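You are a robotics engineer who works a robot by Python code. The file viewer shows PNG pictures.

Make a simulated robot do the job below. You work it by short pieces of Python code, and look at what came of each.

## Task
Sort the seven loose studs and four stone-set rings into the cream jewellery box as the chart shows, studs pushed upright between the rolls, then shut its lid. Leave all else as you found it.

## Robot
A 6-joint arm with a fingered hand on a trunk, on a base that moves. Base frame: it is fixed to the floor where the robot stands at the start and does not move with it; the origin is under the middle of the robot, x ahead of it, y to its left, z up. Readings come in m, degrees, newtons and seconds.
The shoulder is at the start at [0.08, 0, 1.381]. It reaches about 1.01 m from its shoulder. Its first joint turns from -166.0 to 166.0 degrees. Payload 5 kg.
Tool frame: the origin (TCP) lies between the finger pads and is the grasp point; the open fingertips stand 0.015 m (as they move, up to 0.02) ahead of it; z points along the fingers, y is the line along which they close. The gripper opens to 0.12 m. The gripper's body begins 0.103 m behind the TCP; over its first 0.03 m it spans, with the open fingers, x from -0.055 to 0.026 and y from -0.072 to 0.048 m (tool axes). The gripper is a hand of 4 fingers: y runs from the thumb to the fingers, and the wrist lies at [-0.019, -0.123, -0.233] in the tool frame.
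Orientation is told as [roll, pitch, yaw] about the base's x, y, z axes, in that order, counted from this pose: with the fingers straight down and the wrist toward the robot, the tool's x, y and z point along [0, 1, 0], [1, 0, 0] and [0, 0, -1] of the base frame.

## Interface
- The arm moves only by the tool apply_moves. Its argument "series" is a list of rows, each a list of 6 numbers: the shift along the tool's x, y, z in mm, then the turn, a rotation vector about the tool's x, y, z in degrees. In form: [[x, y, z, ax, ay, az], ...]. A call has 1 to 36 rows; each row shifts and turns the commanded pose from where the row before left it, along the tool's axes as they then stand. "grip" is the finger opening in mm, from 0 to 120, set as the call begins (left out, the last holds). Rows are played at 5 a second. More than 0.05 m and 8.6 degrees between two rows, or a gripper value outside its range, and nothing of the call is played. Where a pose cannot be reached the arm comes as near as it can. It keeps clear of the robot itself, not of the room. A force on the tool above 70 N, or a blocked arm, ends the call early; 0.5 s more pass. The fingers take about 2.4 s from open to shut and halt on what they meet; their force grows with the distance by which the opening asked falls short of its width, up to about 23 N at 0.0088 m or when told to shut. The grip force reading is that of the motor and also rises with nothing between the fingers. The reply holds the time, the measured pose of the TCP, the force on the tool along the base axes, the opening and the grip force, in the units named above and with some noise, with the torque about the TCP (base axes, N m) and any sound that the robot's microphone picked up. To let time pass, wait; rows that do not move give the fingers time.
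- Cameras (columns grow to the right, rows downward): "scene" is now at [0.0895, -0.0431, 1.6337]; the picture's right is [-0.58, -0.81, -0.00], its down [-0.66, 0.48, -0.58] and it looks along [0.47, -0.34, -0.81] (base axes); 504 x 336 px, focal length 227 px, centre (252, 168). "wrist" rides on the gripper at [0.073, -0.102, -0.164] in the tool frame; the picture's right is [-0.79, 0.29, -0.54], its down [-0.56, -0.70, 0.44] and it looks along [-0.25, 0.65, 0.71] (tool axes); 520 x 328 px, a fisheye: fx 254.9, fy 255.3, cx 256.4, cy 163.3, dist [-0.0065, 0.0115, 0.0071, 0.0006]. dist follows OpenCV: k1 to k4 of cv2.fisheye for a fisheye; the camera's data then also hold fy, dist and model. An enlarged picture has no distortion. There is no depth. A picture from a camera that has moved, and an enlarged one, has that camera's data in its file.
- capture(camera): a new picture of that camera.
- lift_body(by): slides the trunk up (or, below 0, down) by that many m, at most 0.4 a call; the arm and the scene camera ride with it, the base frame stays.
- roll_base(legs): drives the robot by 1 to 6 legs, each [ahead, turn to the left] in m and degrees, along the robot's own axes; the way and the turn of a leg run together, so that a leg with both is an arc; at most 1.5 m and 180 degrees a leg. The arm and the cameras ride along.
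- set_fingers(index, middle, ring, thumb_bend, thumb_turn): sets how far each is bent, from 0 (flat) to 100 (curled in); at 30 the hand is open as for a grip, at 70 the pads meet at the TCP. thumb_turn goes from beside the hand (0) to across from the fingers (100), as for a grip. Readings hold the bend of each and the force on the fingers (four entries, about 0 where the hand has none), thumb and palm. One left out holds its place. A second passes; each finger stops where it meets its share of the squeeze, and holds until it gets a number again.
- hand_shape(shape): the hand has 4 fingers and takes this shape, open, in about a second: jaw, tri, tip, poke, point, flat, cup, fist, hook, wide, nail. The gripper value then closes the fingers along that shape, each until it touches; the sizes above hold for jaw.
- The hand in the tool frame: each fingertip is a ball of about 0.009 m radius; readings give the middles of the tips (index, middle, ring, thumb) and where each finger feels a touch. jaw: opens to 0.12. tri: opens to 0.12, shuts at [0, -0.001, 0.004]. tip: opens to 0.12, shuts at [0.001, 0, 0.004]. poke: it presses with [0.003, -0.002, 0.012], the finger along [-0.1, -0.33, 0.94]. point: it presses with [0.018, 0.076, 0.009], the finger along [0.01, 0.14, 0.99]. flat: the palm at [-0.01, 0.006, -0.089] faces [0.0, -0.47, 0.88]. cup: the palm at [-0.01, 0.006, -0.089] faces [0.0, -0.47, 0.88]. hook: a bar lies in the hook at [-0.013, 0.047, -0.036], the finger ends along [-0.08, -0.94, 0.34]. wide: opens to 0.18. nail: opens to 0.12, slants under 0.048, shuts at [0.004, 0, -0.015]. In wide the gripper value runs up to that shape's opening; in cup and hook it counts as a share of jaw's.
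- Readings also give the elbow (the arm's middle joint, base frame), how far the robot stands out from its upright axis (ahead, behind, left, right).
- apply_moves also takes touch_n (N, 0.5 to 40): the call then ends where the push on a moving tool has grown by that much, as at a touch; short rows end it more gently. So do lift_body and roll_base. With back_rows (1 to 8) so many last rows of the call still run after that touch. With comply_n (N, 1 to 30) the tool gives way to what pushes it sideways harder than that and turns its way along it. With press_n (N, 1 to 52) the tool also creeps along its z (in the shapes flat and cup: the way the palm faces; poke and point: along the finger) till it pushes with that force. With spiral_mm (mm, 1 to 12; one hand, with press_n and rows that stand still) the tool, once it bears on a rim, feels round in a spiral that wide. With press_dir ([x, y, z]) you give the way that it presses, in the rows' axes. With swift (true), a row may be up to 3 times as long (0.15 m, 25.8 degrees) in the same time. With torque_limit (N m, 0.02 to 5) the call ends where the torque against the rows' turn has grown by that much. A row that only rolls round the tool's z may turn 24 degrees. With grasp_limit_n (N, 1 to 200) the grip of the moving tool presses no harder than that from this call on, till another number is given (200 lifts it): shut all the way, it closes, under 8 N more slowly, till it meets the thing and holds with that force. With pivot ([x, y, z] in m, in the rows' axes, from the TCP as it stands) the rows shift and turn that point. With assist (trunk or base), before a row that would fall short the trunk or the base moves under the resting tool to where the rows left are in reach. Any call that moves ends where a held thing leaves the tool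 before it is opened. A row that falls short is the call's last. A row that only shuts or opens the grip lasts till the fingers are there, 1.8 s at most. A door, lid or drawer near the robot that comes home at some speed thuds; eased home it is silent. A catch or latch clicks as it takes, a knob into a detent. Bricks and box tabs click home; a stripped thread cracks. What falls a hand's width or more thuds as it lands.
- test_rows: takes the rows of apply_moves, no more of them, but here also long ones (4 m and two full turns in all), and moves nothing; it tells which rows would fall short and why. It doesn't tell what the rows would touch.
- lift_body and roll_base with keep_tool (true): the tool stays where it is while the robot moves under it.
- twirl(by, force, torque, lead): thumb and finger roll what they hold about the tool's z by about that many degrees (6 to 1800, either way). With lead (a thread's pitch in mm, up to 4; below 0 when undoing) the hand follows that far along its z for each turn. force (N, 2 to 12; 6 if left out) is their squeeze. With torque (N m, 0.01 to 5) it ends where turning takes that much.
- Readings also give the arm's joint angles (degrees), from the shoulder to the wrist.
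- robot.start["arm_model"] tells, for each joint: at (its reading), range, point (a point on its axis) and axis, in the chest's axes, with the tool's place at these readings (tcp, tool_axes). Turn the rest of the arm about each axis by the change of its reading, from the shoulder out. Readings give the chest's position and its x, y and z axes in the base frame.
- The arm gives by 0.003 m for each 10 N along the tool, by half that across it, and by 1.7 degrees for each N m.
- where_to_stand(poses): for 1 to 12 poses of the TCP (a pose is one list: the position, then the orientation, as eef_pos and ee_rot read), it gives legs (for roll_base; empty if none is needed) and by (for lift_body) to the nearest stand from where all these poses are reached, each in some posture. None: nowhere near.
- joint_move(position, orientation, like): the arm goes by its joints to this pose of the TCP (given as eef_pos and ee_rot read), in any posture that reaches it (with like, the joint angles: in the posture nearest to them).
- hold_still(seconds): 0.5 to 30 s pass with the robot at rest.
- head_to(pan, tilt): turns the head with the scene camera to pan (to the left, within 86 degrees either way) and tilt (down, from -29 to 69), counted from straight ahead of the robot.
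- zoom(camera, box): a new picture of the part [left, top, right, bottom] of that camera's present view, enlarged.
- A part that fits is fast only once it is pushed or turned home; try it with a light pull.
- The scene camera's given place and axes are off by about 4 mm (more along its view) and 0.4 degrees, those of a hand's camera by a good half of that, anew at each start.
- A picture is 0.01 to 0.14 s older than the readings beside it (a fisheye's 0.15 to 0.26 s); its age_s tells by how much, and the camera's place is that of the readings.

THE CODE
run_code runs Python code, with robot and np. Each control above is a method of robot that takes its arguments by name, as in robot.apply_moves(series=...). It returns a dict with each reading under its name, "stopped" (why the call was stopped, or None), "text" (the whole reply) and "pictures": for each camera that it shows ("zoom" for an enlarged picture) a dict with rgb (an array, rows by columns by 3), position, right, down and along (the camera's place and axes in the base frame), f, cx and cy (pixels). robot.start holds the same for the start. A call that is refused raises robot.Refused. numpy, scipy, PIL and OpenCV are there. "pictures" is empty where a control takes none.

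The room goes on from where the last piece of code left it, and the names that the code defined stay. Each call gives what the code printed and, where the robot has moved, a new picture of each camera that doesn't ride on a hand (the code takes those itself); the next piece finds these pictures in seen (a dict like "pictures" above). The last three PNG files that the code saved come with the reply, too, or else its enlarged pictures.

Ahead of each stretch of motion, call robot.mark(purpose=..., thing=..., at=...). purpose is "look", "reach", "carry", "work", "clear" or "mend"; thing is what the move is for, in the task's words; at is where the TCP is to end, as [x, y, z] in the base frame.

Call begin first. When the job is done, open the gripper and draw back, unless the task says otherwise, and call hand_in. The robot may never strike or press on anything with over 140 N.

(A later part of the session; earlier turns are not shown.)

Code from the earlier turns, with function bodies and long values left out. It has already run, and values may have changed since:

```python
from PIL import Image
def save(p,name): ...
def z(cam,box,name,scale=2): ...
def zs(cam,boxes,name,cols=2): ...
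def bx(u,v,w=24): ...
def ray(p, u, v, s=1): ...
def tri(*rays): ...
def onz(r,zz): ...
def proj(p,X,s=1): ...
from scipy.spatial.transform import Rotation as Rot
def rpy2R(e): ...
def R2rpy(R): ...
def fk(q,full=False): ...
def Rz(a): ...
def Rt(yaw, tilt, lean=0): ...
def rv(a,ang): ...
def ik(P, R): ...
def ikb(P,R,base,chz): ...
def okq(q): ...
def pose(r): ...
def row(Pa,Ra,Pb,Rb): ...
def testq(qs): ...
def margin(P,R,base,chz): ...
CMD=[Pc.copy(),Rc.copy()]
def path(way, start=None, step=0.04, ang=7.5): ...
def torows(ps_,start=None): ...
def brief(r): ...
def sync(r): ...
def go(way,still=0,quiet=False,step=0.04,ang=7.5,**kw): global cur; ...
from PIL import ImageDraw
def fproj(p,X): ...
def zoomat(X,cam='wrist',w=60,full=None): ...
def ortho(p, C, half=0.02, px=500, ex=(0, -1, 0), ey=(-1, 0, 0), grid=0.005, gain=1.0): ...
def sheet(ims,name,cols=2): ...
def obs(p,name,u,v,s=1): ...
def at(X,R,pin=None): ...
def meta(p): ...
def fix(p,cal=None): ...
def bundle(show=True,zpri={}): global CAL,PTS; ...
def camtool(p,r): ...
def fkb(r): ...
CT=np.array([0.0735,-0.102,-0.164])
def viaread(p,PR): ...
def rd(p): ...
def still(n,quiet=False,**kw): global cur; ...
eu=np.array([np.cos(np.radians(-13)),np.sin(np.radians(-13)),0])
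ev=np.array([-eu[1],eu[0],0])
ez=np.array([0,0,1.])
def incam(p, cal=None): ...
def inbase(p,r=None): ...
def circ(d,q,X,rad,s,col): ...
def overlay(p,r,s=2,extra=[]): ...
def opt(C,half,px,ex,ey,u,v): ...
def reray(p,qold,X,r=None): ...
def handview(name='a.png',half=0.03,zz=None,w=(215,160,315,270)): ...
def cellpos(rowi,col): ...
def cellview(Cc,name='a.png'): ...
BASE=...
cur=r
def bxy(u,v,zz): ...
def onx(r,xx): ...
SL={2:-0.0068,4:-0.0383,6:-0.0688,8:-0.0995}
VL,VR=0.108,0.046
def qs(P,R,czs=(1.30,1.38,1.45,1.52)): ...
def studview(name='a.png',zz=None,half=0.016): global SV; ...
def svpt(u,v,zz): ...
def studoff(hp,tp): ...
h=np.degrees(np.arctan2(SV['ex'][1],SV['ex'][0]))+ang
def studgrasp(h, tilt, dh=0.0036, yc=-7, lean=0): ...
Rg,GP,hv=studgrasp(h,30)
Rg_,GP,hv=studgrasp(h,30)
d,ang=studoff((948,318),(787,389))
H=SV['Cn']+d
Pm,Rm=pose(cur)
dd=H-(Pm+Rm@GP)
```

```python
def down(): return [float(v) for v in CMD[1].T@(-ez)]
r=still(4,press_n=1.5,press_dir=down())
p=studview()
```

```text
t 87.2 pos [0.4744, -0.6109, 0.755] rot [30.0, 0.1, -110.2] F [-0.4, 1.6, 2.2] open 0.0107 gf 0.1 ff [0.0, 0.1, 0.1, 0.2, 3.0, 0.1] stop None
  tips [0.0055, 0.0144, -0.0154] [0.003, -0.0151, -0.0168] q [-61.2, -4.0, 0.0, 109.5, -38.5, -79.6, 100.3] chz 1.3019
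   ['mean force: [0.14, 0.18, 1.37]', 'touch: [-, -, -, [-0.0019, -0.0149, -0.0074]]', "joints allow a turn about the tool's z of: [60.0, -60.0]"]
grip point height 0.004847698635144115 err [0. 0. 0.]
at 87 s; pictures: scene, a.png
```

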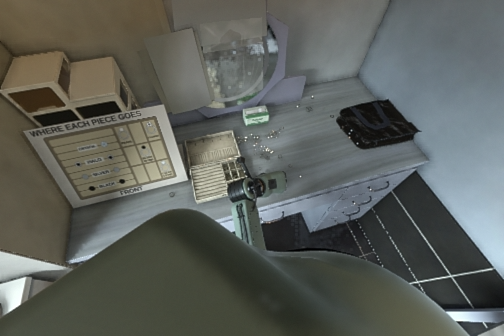

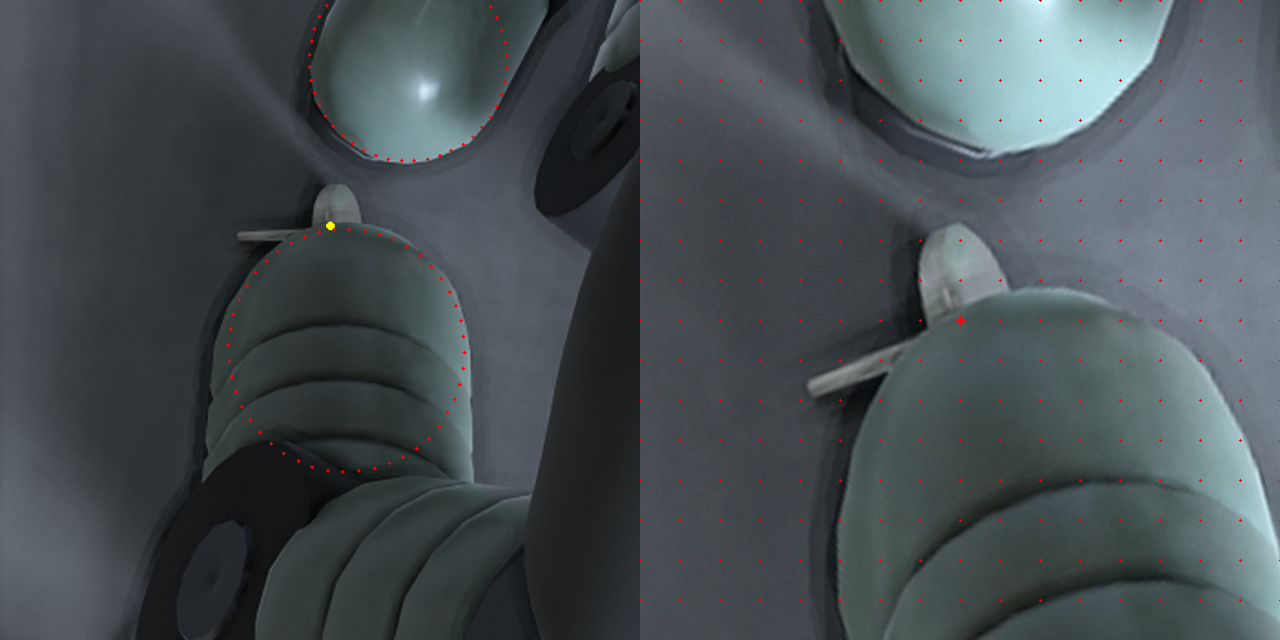

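```python
r=still(3,grip=1.5,grasp_limit_n=4)
p=studview()
```

```text
t 88.7 pos [0.474, -0.6112, 0.7551] rot [30.1, 0.1, -110.4] F [-0.4, -0.4, 2.4] open 0.002 gf 3.6 ff [3.4, 0.0, 0.1, 0.1, 3.4, 0.0] stop None
  tips [0.0049, 0.0093, -0.0139] [0.0032, -0.0121, -0.0173] q [-61.2, -4.0, 0.0, 109.6, -38.5, -79.6, 100.3] chz 1.3018
   ['mean force: [-0.26, 0.31, 2.57]', 'touch: [[0.0054, 0.0027, -0.0086], -, -, [0.0047, -0.0057, -0.0096]]', "joints allow a turn about the tool's z of: [60.0, -60.0]"]
grip point height 0.004946718604393219 err [-0.0004 -0.0003  0.0001]
at 89 s; pictures: scene, a.png
```

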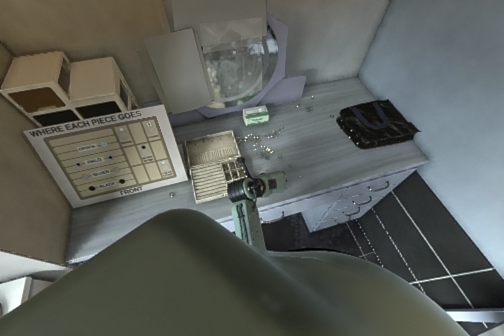

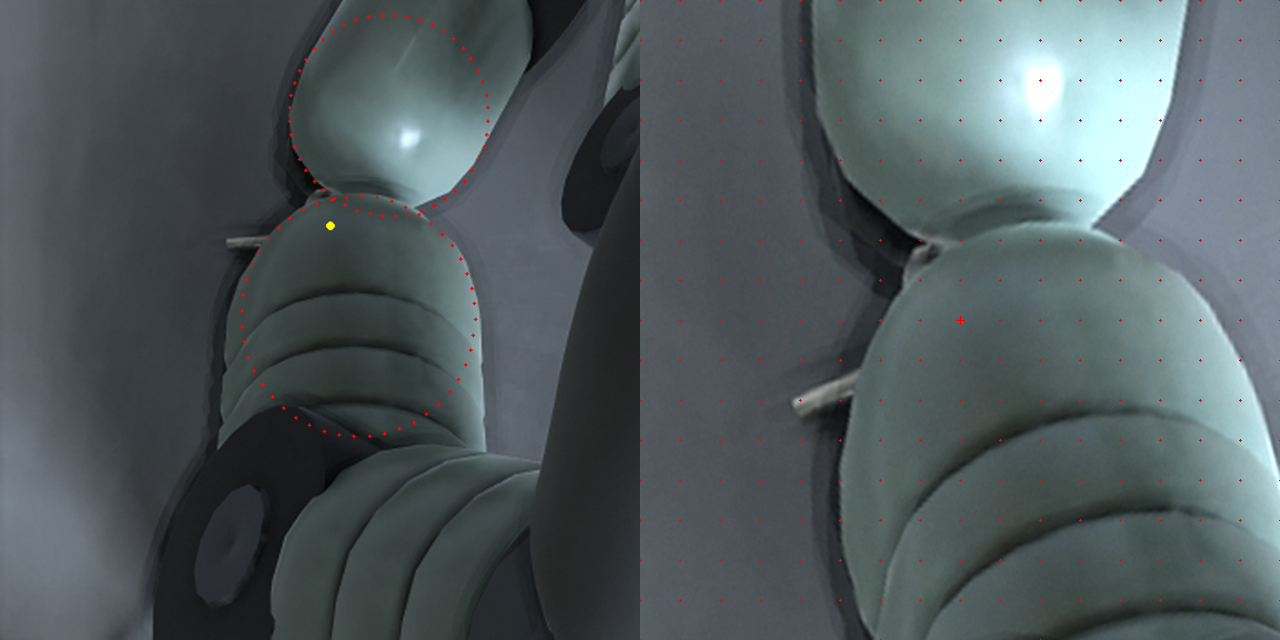

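```python
pheld0=SV['p']
robot.mark(purpose='carry',thing='silver stud',at=list(bxy(SL[6],VR,0.78)))
r=go([(CMD[0]+[0,0,0.006],CMD[1],0.003),(CMD[0]+[0,0,0.03],CMD[1],0.008)],still=1)
def heldview(name='a.png',box=(222,190,272,240)):
    p=robot.zoom(camera='wrist',box=list(box))['pictures']['zoom'];overlay(p,cur,2,extra=cur_touch()).save(name);return p
def cur_touch(): return [t for t in cur.get('touch',[]) if isinstance(t,(list,tuple))]
ph=heldview()
print(cur.get('touch'))
```

```text
t 90.1 pos [0.4749, -0.6106, 0.7837] rot [30.0, 0.1, -110.4] F [0.2, -0.9, -0.3] open 0.001 gf 3.0 ff [1.9, 0.1, 0.0, 0.0, 1.9, 0.1] stop None
  tips [0.0049, 0.0093, -0.0139] [0.0022, -0.0115, -0.0164] q [-61.4, -3.1, 0.0, 113.6, -38.1, -83.6, 97.3] chz 1.3018
   ['touch: [[0.0042, 0.002, -0.0074], -, -, [0.0044, -0.0051, -0.0072]]', "joints allow a turn about the tool's z of: [50.0, -60.0]"]
[[0.0042, 0.002, -0.0074], None, None, [0.0044, -0.0051, -0.0072]]
at 90 s; pictures: scene, a.png
```

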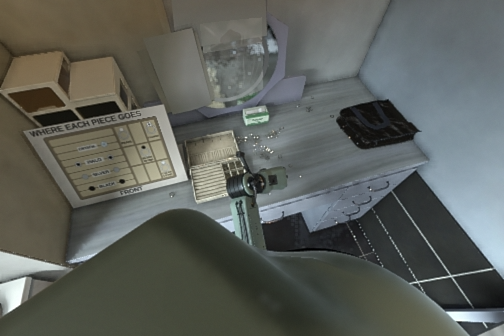

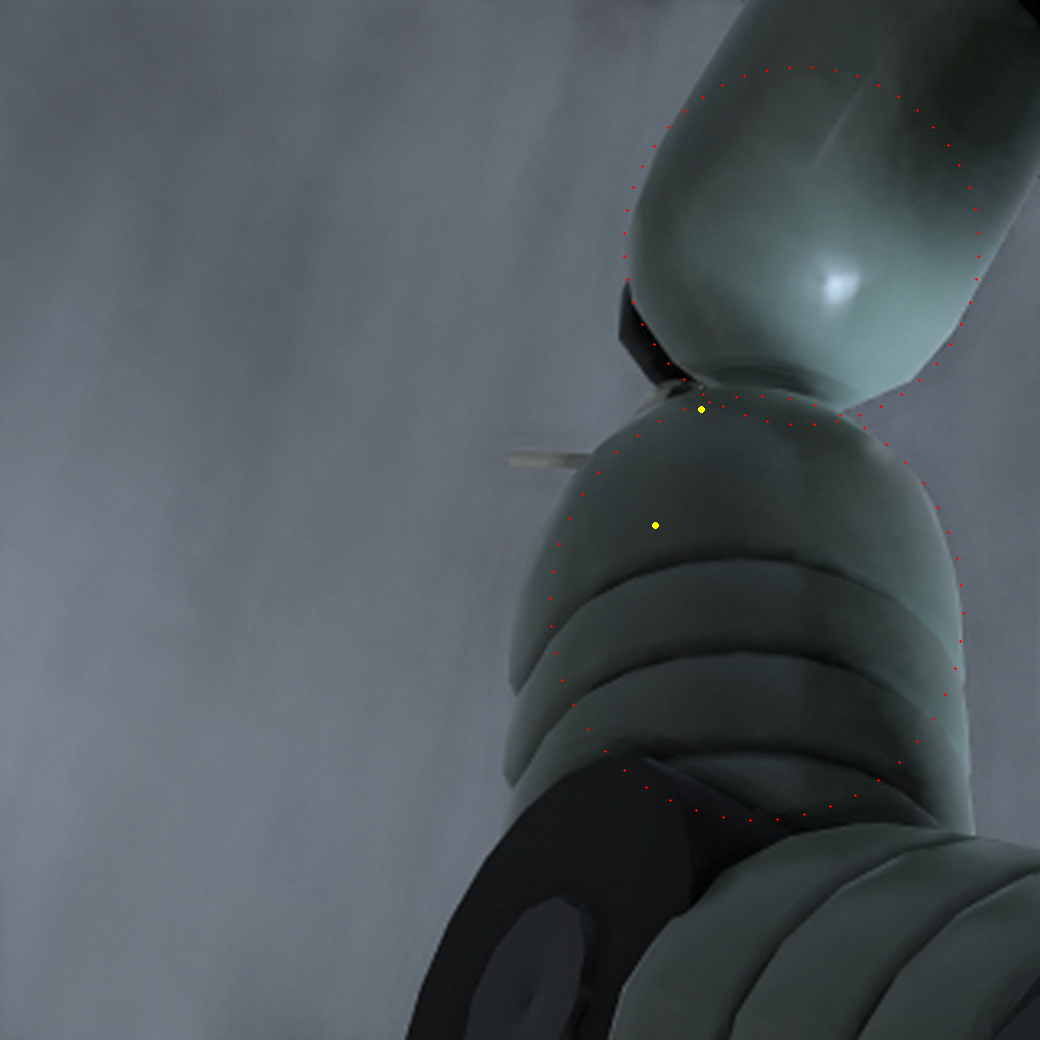

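```python
def postpose(p,tip,base,head,L=0.0094,s=2):
    q=incam(p);o,d=ray(q,*tip,s);_,d2=ray(q,*base,s);n=np.cross(d,d2);n/=np.linalg.norm(n)
    head=np.array(head,float);off=(head-o)@n;hp=head-off*n
    w=hp-o;t=w@d;dist=np.linalg.norm(w-t*d);dt=np.sqrt(max(L*L-dist*dist,0))
    T=o+d*(t+dt);a=(T-hp)/np.linalg.norm(T-hp)
    print('head off plane %.2f mm, across-view %.2f mm; tip'%(off*1000,dist*1000),T,'a',a,'tilt from z %.1f'%np.degrees(np.arctan2(a[0],a[2])),'side %.1f'%np.degrees(np.arcsin(a[1])))
    return hp,T,a
print('before', Rg.T@(hv*np.cos(np.radians(25))-ez*np.sin(np.radians(25))))
postpose(pheld0,(227,242),(262,241),[0.005,-0.0015,-0.0088],s=640/520)
for hd in ([0.005,-0.0015,-0.0078],[0.0045,-0.0015,-0.0085],[0.0055,-0.0015,-0.0075]): postpose(ph,(510,458),(585,461),hd)
q0=incam(pheld0);print(proj(incam(ph),onz(ray(q0,227,242,640/520),0),2))
sheet([Image.fromarray(ph['rgb'][170:270,230:380]).resize((1050,700),Image.BICUBIC).point(lambda v:min(255,v*2))],'a.png')
```

```text
before [ 0.5677 -0.1105  0.8158]
head off plane -0.79 mm, across-view 8.50 mm; tip [ 0.01  -0.003 -0.001] a [ 0.58   -0.0933  0.8093] tilt from z 35.6 side -5.4
head off plane -0.42 mm, across-view 8.17 mm; tip [ 0.0101 -0.0018  0.0001] a [0.5605 0.0008 0.8281] tilt from z 34.1 side 0.0
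head off plane -0.41 mm, across-view 8.93 mm; tip [ 0.0107 -0.0029 -0.0016] a [ 0.6837 -0.1115  0.7212] tilt from z 43.5 side -6.4
head off plane -0.56 mm, across-view 7.61 mm; tip [ 0.0098 -0.0014  0.0009] a [0.4824 0.0632 0.8737] tilt from z 28.9 side 3.6
[514.0025 470.9241]
at 90 s; pictures: a.png
```

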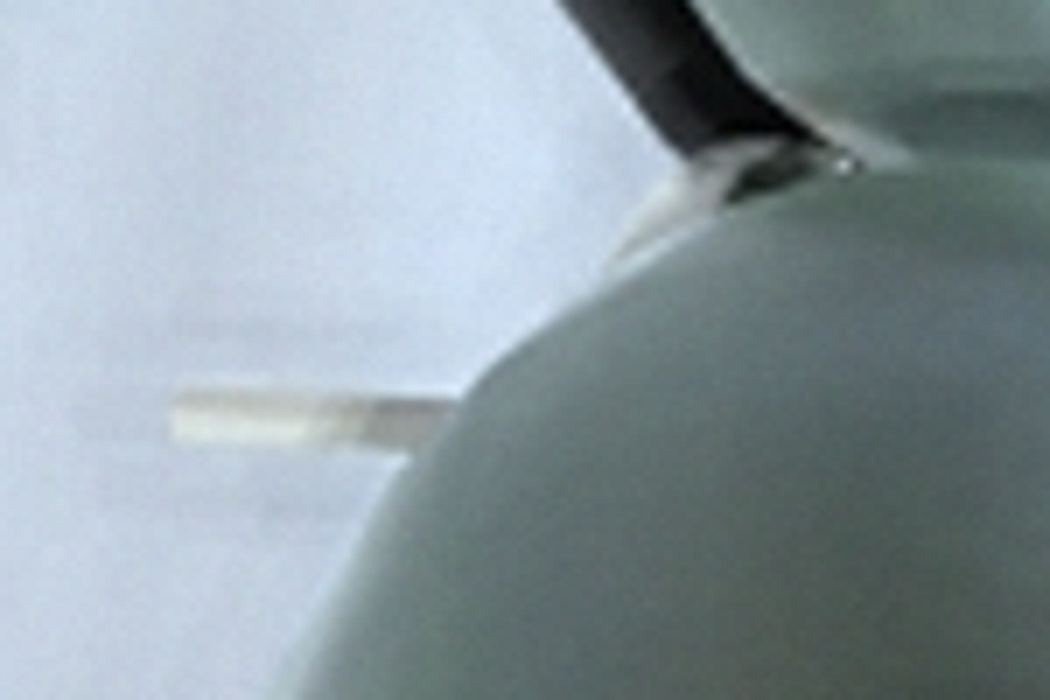

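```python
def placeR(a,az=77.0):
    # rotation that makes the post (a, tool frame) point down, with the camera at azimuth az from the tip
    a=np.array(a,float);a/=np.linalg.norm(a);c=CT-TIP;c=c-(c@a)*a;c/=np.linalg.norm(c)
    cw=np.array([np.cos(np.radians(az)),np.sin(np.radians(az)),0])
    return np.array([cw,np.cross(-ez,cw),-ez]).T@np.array([c,np.cross(a,c),a])
TIP=np.array([0.0101,-0.002,-0.0002]);AT=np.array([0.57,-0.06,0.82])
Rp=placeR(AT);print(R2rpy(Rp))
ZR=0.779
S=bxy(SL[6],VR,ZR)
print(ikb(*at(S,Rp,TIP),BASE,1.302))
robot.mark(purpose='carry',thing='silver stud',at=list(at(S,Rp,TIP)[0]))
def slerp(Ra,Rb,t): return Ra@Rot.from_rotvec(Rot.from_matrix(Ra.T@Rb).as_rotvec()*t).as_matrix()
T0=CMD[0]+CMD[1]@TIP
way=[at(T0+[0.005,0.02,0.03],slerp(CMD[1],Rp,0.15),TIP),at(S+[-0.005,-0.02,0.03],slerp(CMD[1],Rp,0.85),TIP),at(S+[0,0,0.015],Rp,TIP),at(S+[0,0,0.005],Rp,TIP)+(0.006,)]
t=robot.test_rows(series=torows(path(way)))['text'];print(t)
if t.startswith('every'):
    r=go(way,still=2)
    def slitview(S,name='a.png',box=(200,185,290,260)):
        p=robot.zoom(camera='wrist',box=list(box))['pictures']['zoom'];Pm,Rm=pose(cur)
        im=Image.fromarray(p['rgb']).resize((1040,1040),Image.BICUBIC);d=ImageDraw.Draw(im);q=inbase(p)
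        for k in np.arange(-0.02,0.021,0.002):
            u=proj(q,[S[0],S[1],0.776]+k*ev,2);d.ellipse([u[0]-1.5,u[1]-1.5,u[0]+1.5,u[1]+1.5],fill=(0,255,0))
        T=Pm+Rm@TIP
        for k in np.arange(0,0.0101,0.002):
            u=proj(q,T-k*ez,2);d.ellipse([u[0]-1.5,u[1]-1.5,u[0]+1.5,u[1]+1.5],fill=(255,0,0))
        im.save(name);print('tip vs slot: u %.1f v %.1f z %.1f'%((T-S)@eu*1000,(T-S)@ev*1000,(T-S)[2]*1000),'cam u %.1f'%((q['position']-S)@eu*1000),'err',Pm-CMD[0]);return p
    ps_=slitview(S)
```

```text
[-34.804   -3.4383 -48.9916]
[array([ -91.0213,   15.3158,    0.    ,   91.2443,  -53.883 , -104.576 ,   33.7303]), array([ -91.0213,   15.3158,    0.    ,   91.2443,  126.117 ,  104.576 , -146.2697])]
every row is in reach
fingertips at the last pose, as now bent (base frame): [[0.55, -0.423, 0.798], [0.551, -0.401, 0.846], [0.539, -0.407, 0.866], [0.536, -0.408, 0.799]]
t 93.4 pos [0.5357, -0.4251, 0.7878] rot [-35.0, -3.4, -49.1] F [-0.1, -0.3, 0.4] open 0.0013 gf 3.4 ff [3.1, 0.1, 0.0, 0.1, 2.9, 0.0] stop None
  tips [0.0039, 0.0101, -0.0136] [0.0036, -0.0106, -0.0176] q [-90.9, 15.8, 0.0, 91.1, -54.0, -105.0, 33.3] chz 1.3018
   ['mean force: [-0.28, -0.35, 0.08]', 'touch: [[0.0036, 0.0039, -0.0061], -, -, [0.0034, -0.005, -0.0064]]', "joints allow a turn about the tool's z of: [30.0, -100.0]"]
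tip vs slot: u 1.3 v -0.7 z 3.1 cam u 1.9 err [ 0.0011 -0.001  -0.0019]
at 93 s; pictures: scene, a.png
```

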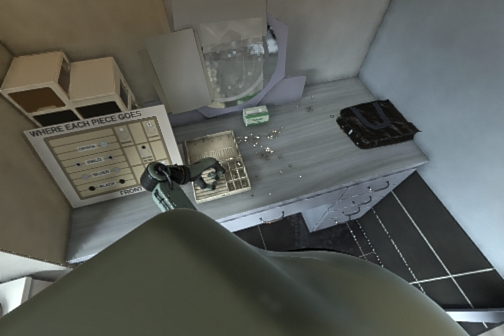

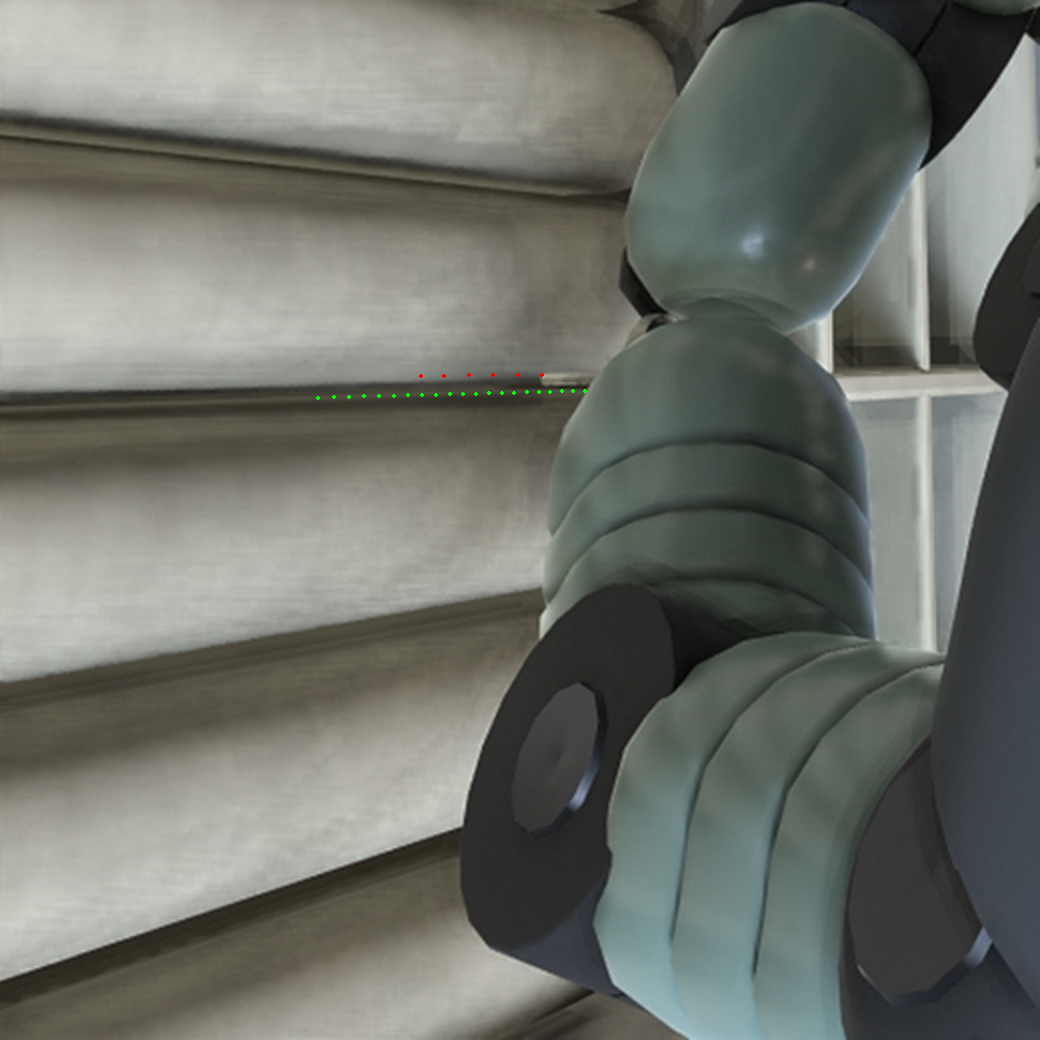

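```python
robot.mark(purpose='work',thing='silver stud',at=list(at(S-0.005*ez,Rp,TIP)[0]))
r=go([(CMD[0]-0.0009*eu-0.004*ez,CMD[1],0.002)],touch_n=2.5,still=1)
ps_=slitview(S,box=(210,190,280,245))
```

```text
t 94.4 pos [0.5342, -0.4238, 0.7846] rot [-35.0, -3.4, -49.1] F [0.2, 0.3, 0.7] open 0.0013 gf 3.5 ff [3.1, 0.0, 0.0, 0.0, 3.1, 0.0] stop None
  tips [0.0039, 0.0101, -0.0136] [0.0036, -0.0106, -0.0176] q [-91.0, 15.5, 0.0, 90.8, -53.9, -104.8, 33.8] chz 1.3018
   ['touch: [[0.004, 0.0025, -0.0065], -, -, [0.0042, -0.0052, -0.0069]]', "joints allow a turn about the tool's z of: [30.0, -100.0]"]
tip vs slot: u -0.4 v 0.2 z -0.1 cam u 0.2 err [ 0.0005  0.0001 -0.0011]
at 94 s; pictures: scene, a.png
```

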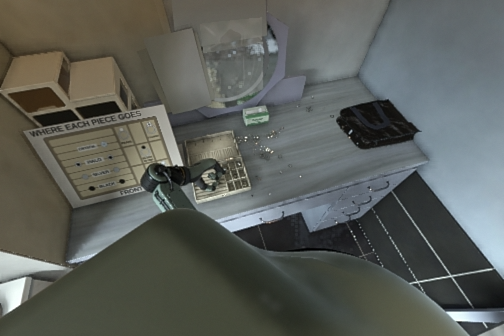

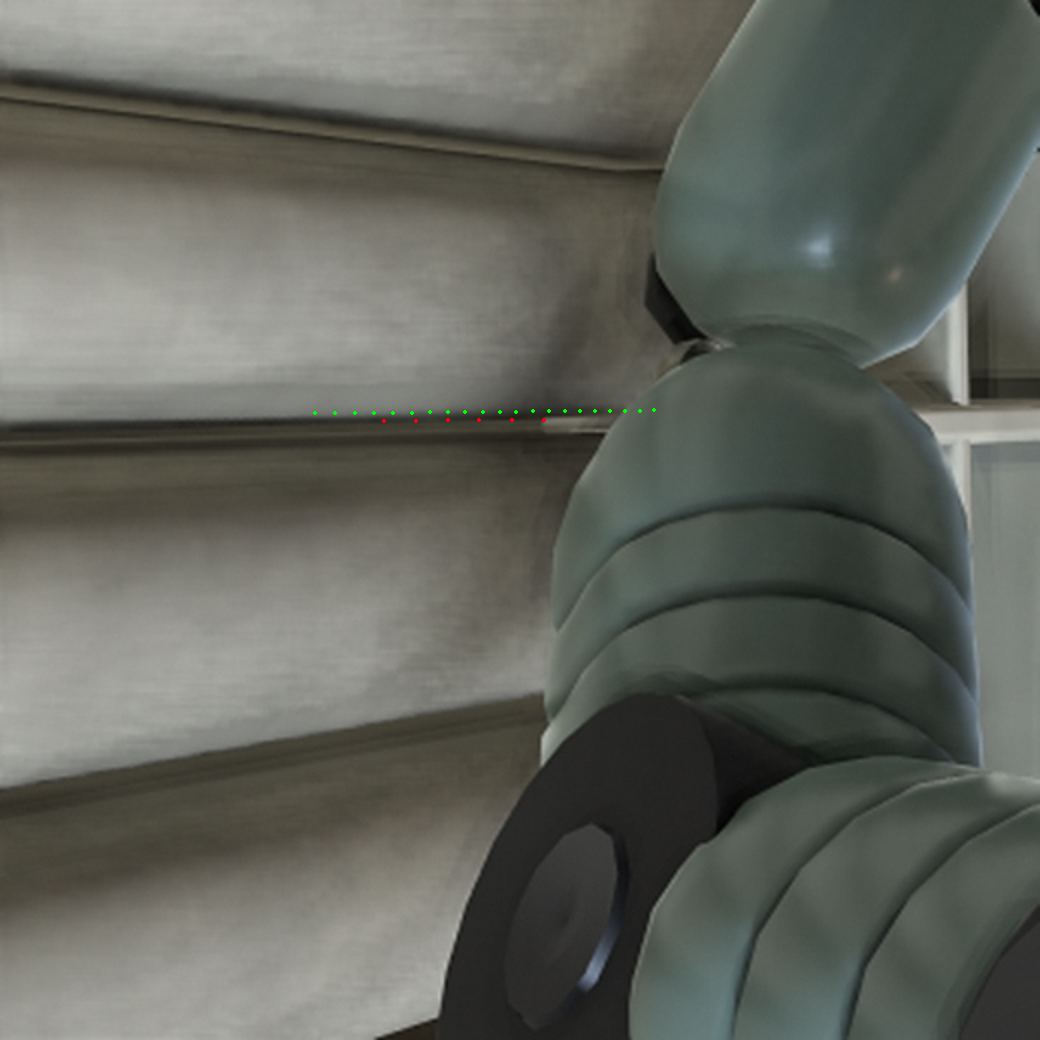

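```python
r=go([(CMD[0]-0.009*ez,CMD[1],0.001)],touch_n=2.5)
ps_=slitview(S,box=(210,190,280,245))
```

```text
t 95.9 pos [0.5349, -0.4248, 0.7822] rot [-35.0, -3.4, -49.1] F [-0.5, 0.4, 1.5] open 0.0014 gf 3.2 ff [3.8, 0.1, 0.0, 0.0, 2.9, 0.1] stop stopped in row 5: the force on the tool changed by as much as was asked; the commanded pose now lies on the row's line, as far along as the tool got
  tips [0.0039, 0.0101, -0.0136] [0.0036, -0.0106, -0.0176] q [-90.9, 15.6, 0.0, 90.2, -53.8, -104.4, 34.2] chz 1.3018
   ['touch: [[0.0049, 0.0046, -0.0072], -, -, [0.0034, -0.005, -0.0073]]', "joints allow a turn about the tool's z of: [30.0, -100.0]", "stopped in row 5: the force on the tool changed by as much as was asked; the commanded pose now lies on the row's line, as far along as the tool got"]
tip vs slot: u 0.5 v -0.6 z -2.5 cam u 1.1 err [0. 0. 0.]
at 96 s; pictures: scene, a.png
```

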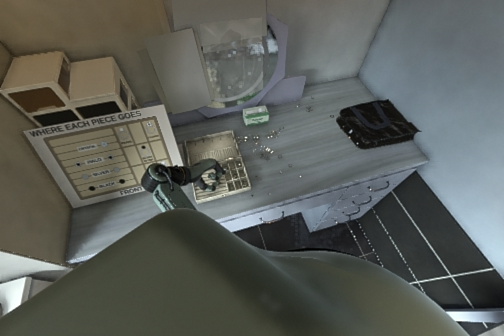

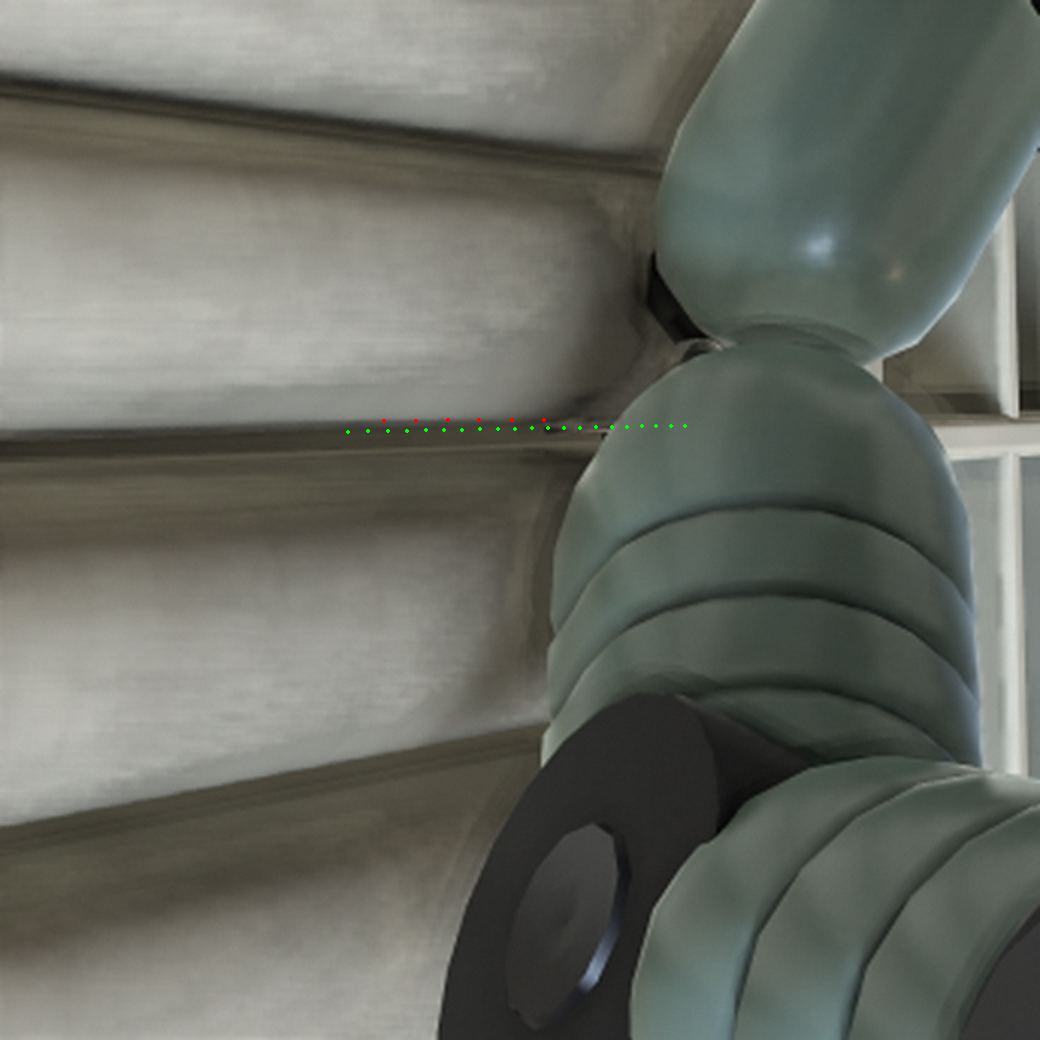

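```python
def bright(p,box,name,g=2.5,size=1000):
    im=Image.fromarray(p['rgb']).crop(box);im.resize((size,int(size*im.height/im.width)),Image.BICUBIC).point(lambda v:min(255,int(v*g))).save(name)
bright(ps_,(230,130,400,260),'b.png')
r=still(5,press_n=4,press_dir=down())
ps_=slitview(S,box=(210,190,280,245))
bright(ps_,(230,130,400,260),'c.png')
```

```text
t 97.2 pos [0.5349, -0.425, 0.7818] rot [-34.8, -3.4, -49.3] F [0.1, -0.4, 4.5] open 0.0015 gf 4.1 ff [6.5, 0.0, 0.0, 0.1, 3.3, 0.1] stop None
  tips [0.0039, 0.0101, -0.0136] [0.0036, -0.0106, -0.0176] q [-90.9, 15.5, 0.0, 90.3, -53.8, -104.3, 34.5] chz 1.3018
   ['mean force: [0.04, -0.19, 2.87]', 'touch: [[0.0082, 0.004, -0.0056], -, -, [0.0037, -0.0054, -0.0074]]', "joints allow a turn about the tool's z of: [30.0, -100.0]"]
tip vs slot: u 0.5 v -0.8 z -2.9 cam u 1.6 err [0. 0. 0.]
at 97 s; pictures: scene, b.png, a.png, c.png
```

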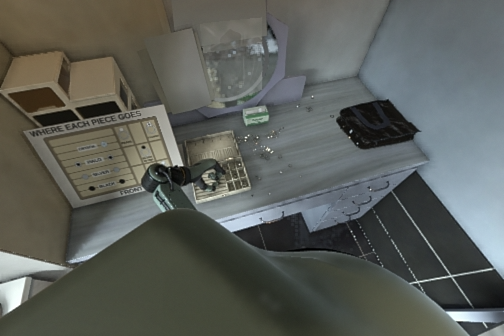

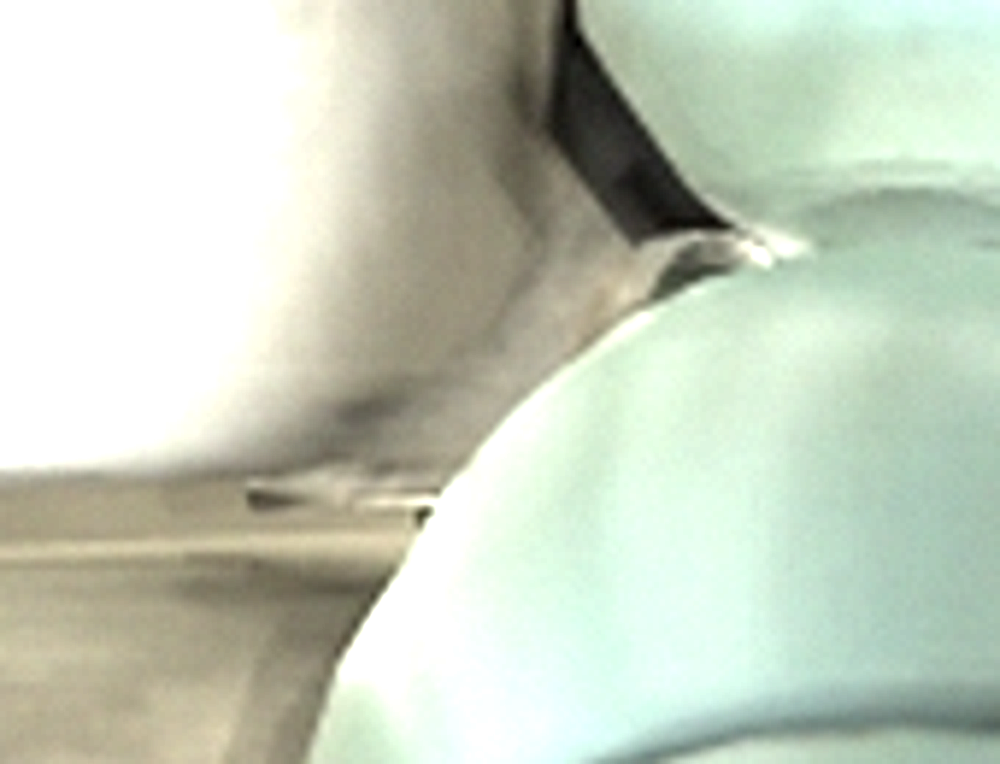

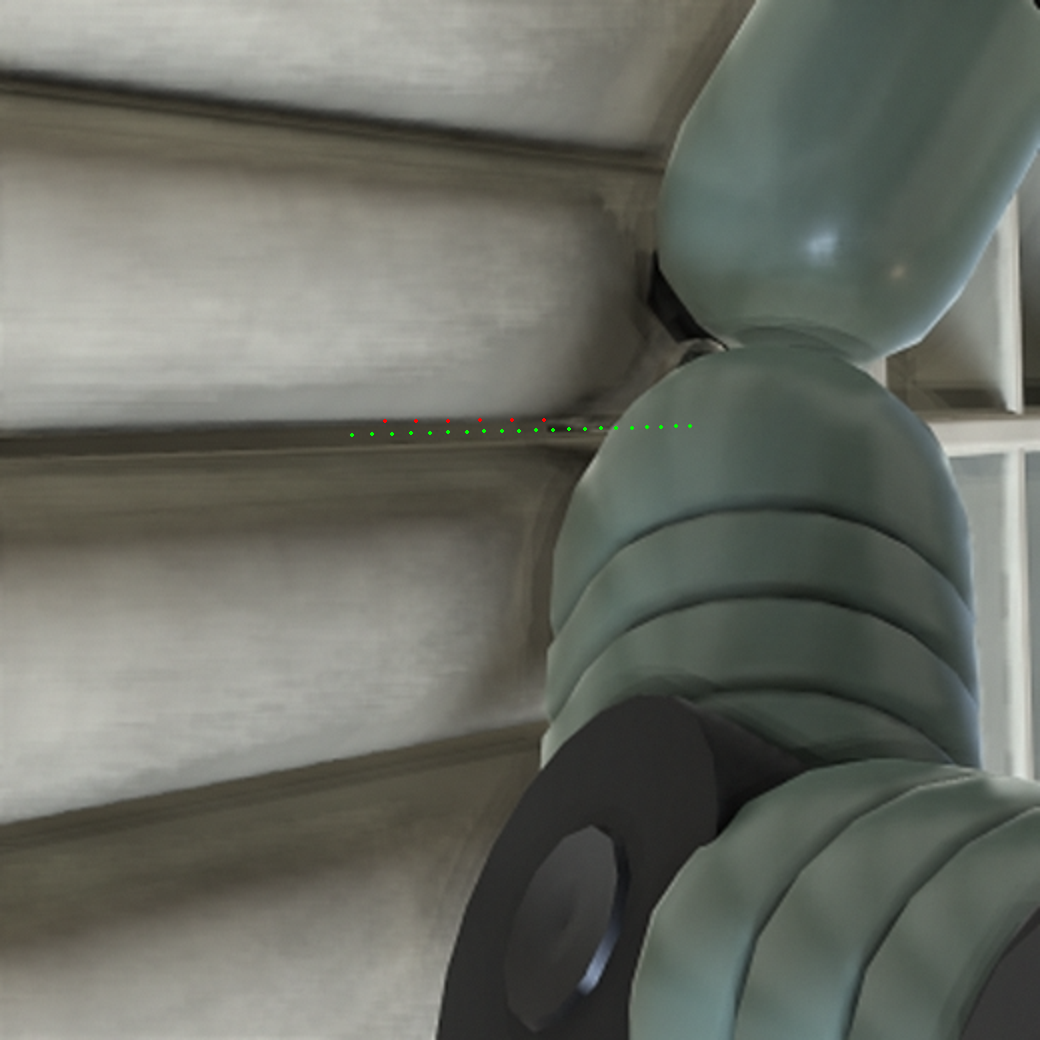

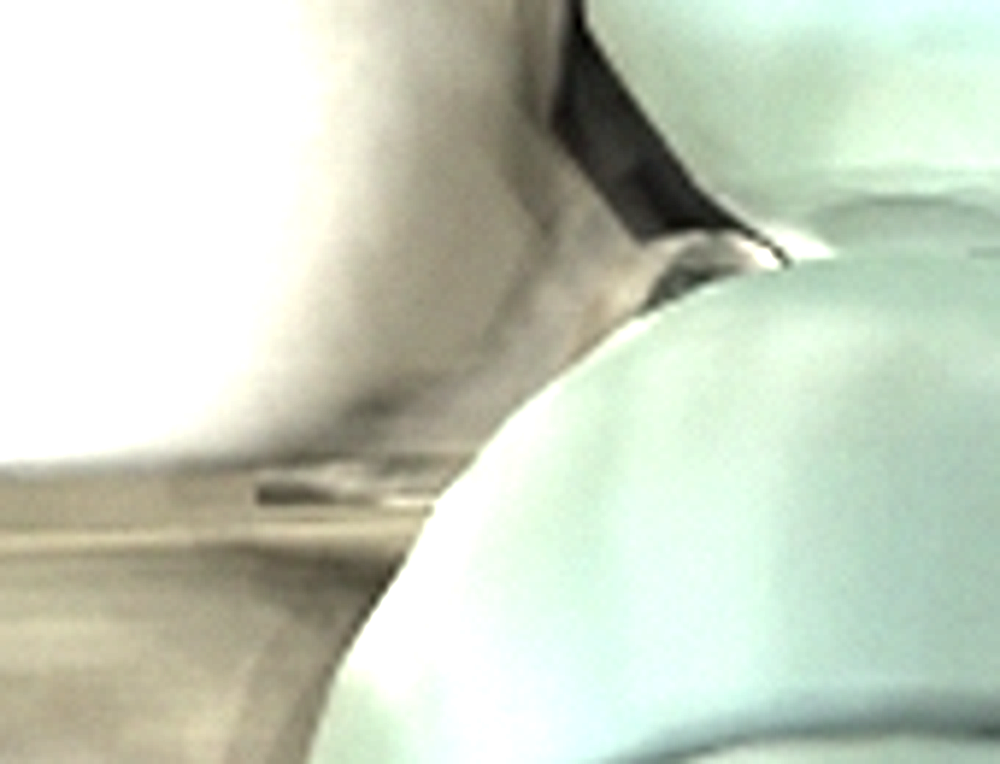

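```python
robot.mark(purpose='clear',thing='silver stud',at=list(CMD[0]))
r=go([(CMD[0]+0.0012*ez,CMD[1])],grip=12,still=2)
ps_=slitview(S,box=(210,190,280,245))
bright(ps_,(200,100,430,280),'c.png',g=2)
```

```text
t 98.2 pos [0.535, -0.425, 0.7817] rot [-34.9, -3.4, -49.3] F [0.8, -0.2, 0.9] open 0.0099 gf 0.0 ff [0.1, 0.0, 0.0, 0.1, 0.3, 0.1] stop None
  tips [0.005, 0.0149, -0.015] [0.0028, -0.0163, -0.0167] q [-90.9, 15.5, 0.0, 90.3, -53.8, -104.3, 34.4] chz 1.3018
   ['mean force: [0.08, -0.13, 0.72]', "joints allow a turn about the tool's z of: [30.0, -100.0]"]
tip vs slot: u 0.6 v -0.8 z -3.0 cam u 1.8 err [ 0.0001  0.     -0.0013]
at 98 s; pictures: scene, a.png, c.png
```

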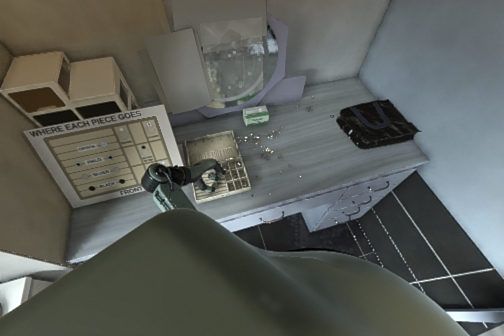

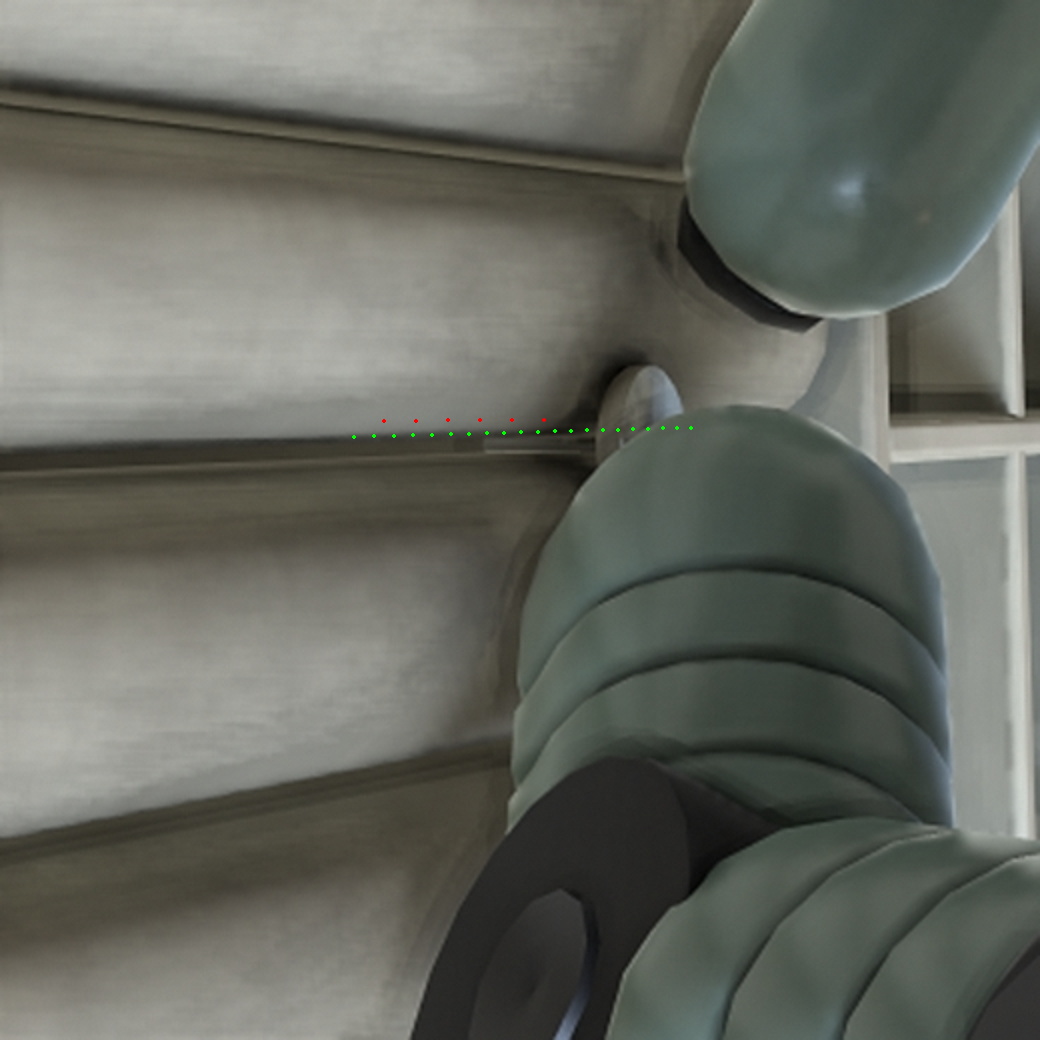

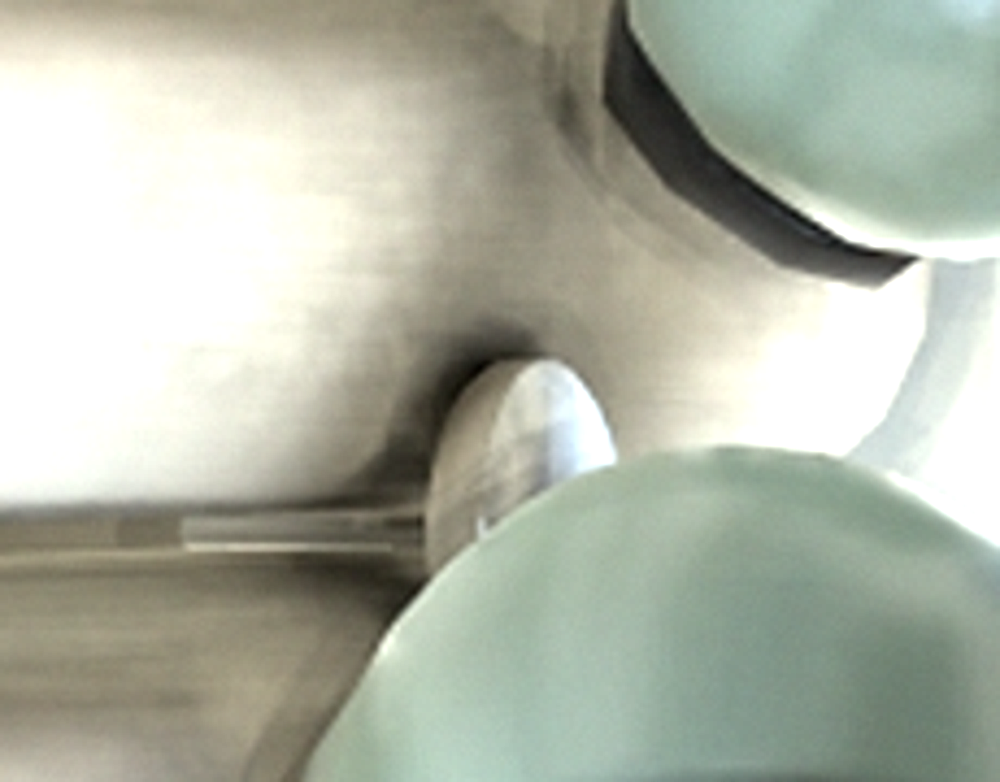

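```python
pre=(ps_,cur)
robot.mark(purpose='work',thing='silver stud',at=list(CMD[0]))
r=go([(CMD[0]+0.006*ez,CMD[1])],quiet=True)
r=still(2,grip=1.5,quiet=True)
ps_=slitview(S,box=(210,190,280,245))
```

```text
tip vs slot: u 2.0 v 0.1 z 2.6 cam u 3.1 err [ 0.0016  0.0005 -0.0017]
at 100 s; pictures: scene, a.png
```

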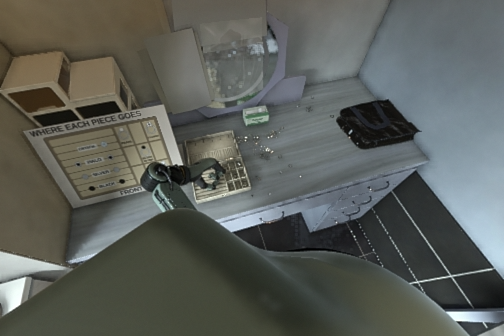

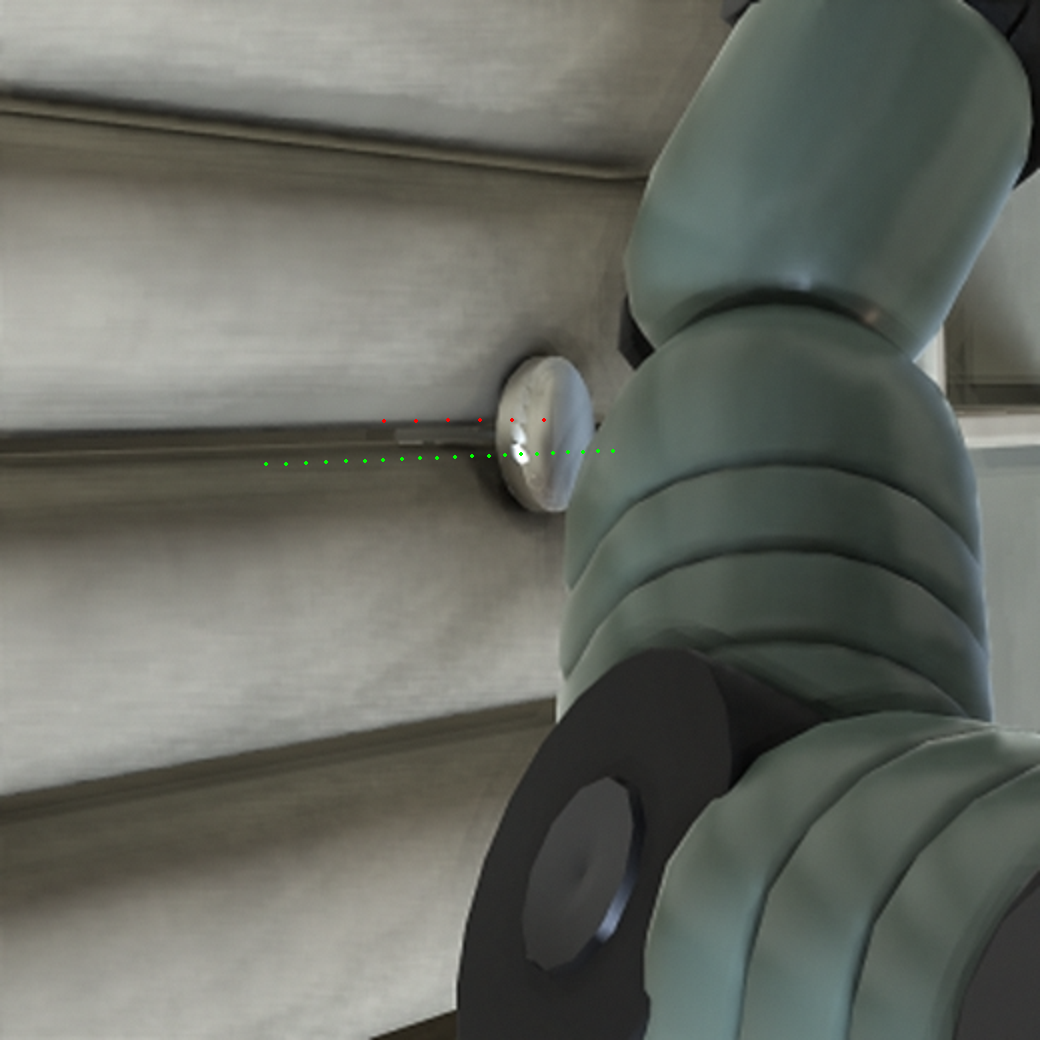

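```python
q=inbase(ps_);Pm,Rm=pose(cur)
Nt=onz(ray(incam(ps_),622,335,2),-0.005);N=Pm+Rm@Nt;print('nail corner',Nt,N)
Hh=onz(ray(q,545,433,2),0.7815);print(Hh,(Hh-N)@eu,(Hh-N)@ev, 'diam',np.linalg.norm(onz(ray(q,545,355,2),0.7815)-onz(ray(q,545,512,2),0.7815)))
d=Hh-N;d[2]=0;d+=0.0008*eu
r=go([(CMD[0]+d,CMD[1]),(CMD[0]+d-0.008*ez,CMD[1],0.001)],touch_n=3)
ps2=slitview(S,box=(210,190,280,245))
```

```text
nail corner [ 0.0095  0.0022 -0.005 ] [ 0.5461 -0.4193  0.7861]
[ 0.541  -0.4178  0.7815] -0.005223518939130701 0.0002578521096578075 diam 0.00843786337072046
t 102.6 pos [0.5305, -0.4221, 0.7808] rot [-34.9, -3.4, -49.3] F [-0.3, -0.4, 0.7] open 0.0002 gf 4.1 ff [0.1, 0.1, 0.0, 0.1, 0.1, 0.1] stop stopped in row 9: the force on the tool changed by as much as was asked; the commanded pose now lies on the row's line, as far along as the tool got
  tips [0.006, 0.0061, -0.0158] [0.0029, -0.0092, -0.0157] q [-91.2, 15.0, 0.0, 91.2, -53.9, -104.8, 34.2] chz 1.3018
   ["joints allow a turn about the tool's z of: [30.0, -100.0]", "stopped in row 9: the force on the tool changed by as much as was asked; the commanded pose now lies on the row's line, as far along as the tool got"]
tip vs slot: u -4.4 v 1.0 z -3.9 cam u -3.3 err [0. 0. 0.]
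at 103 s; pictures: scene, a.png
```

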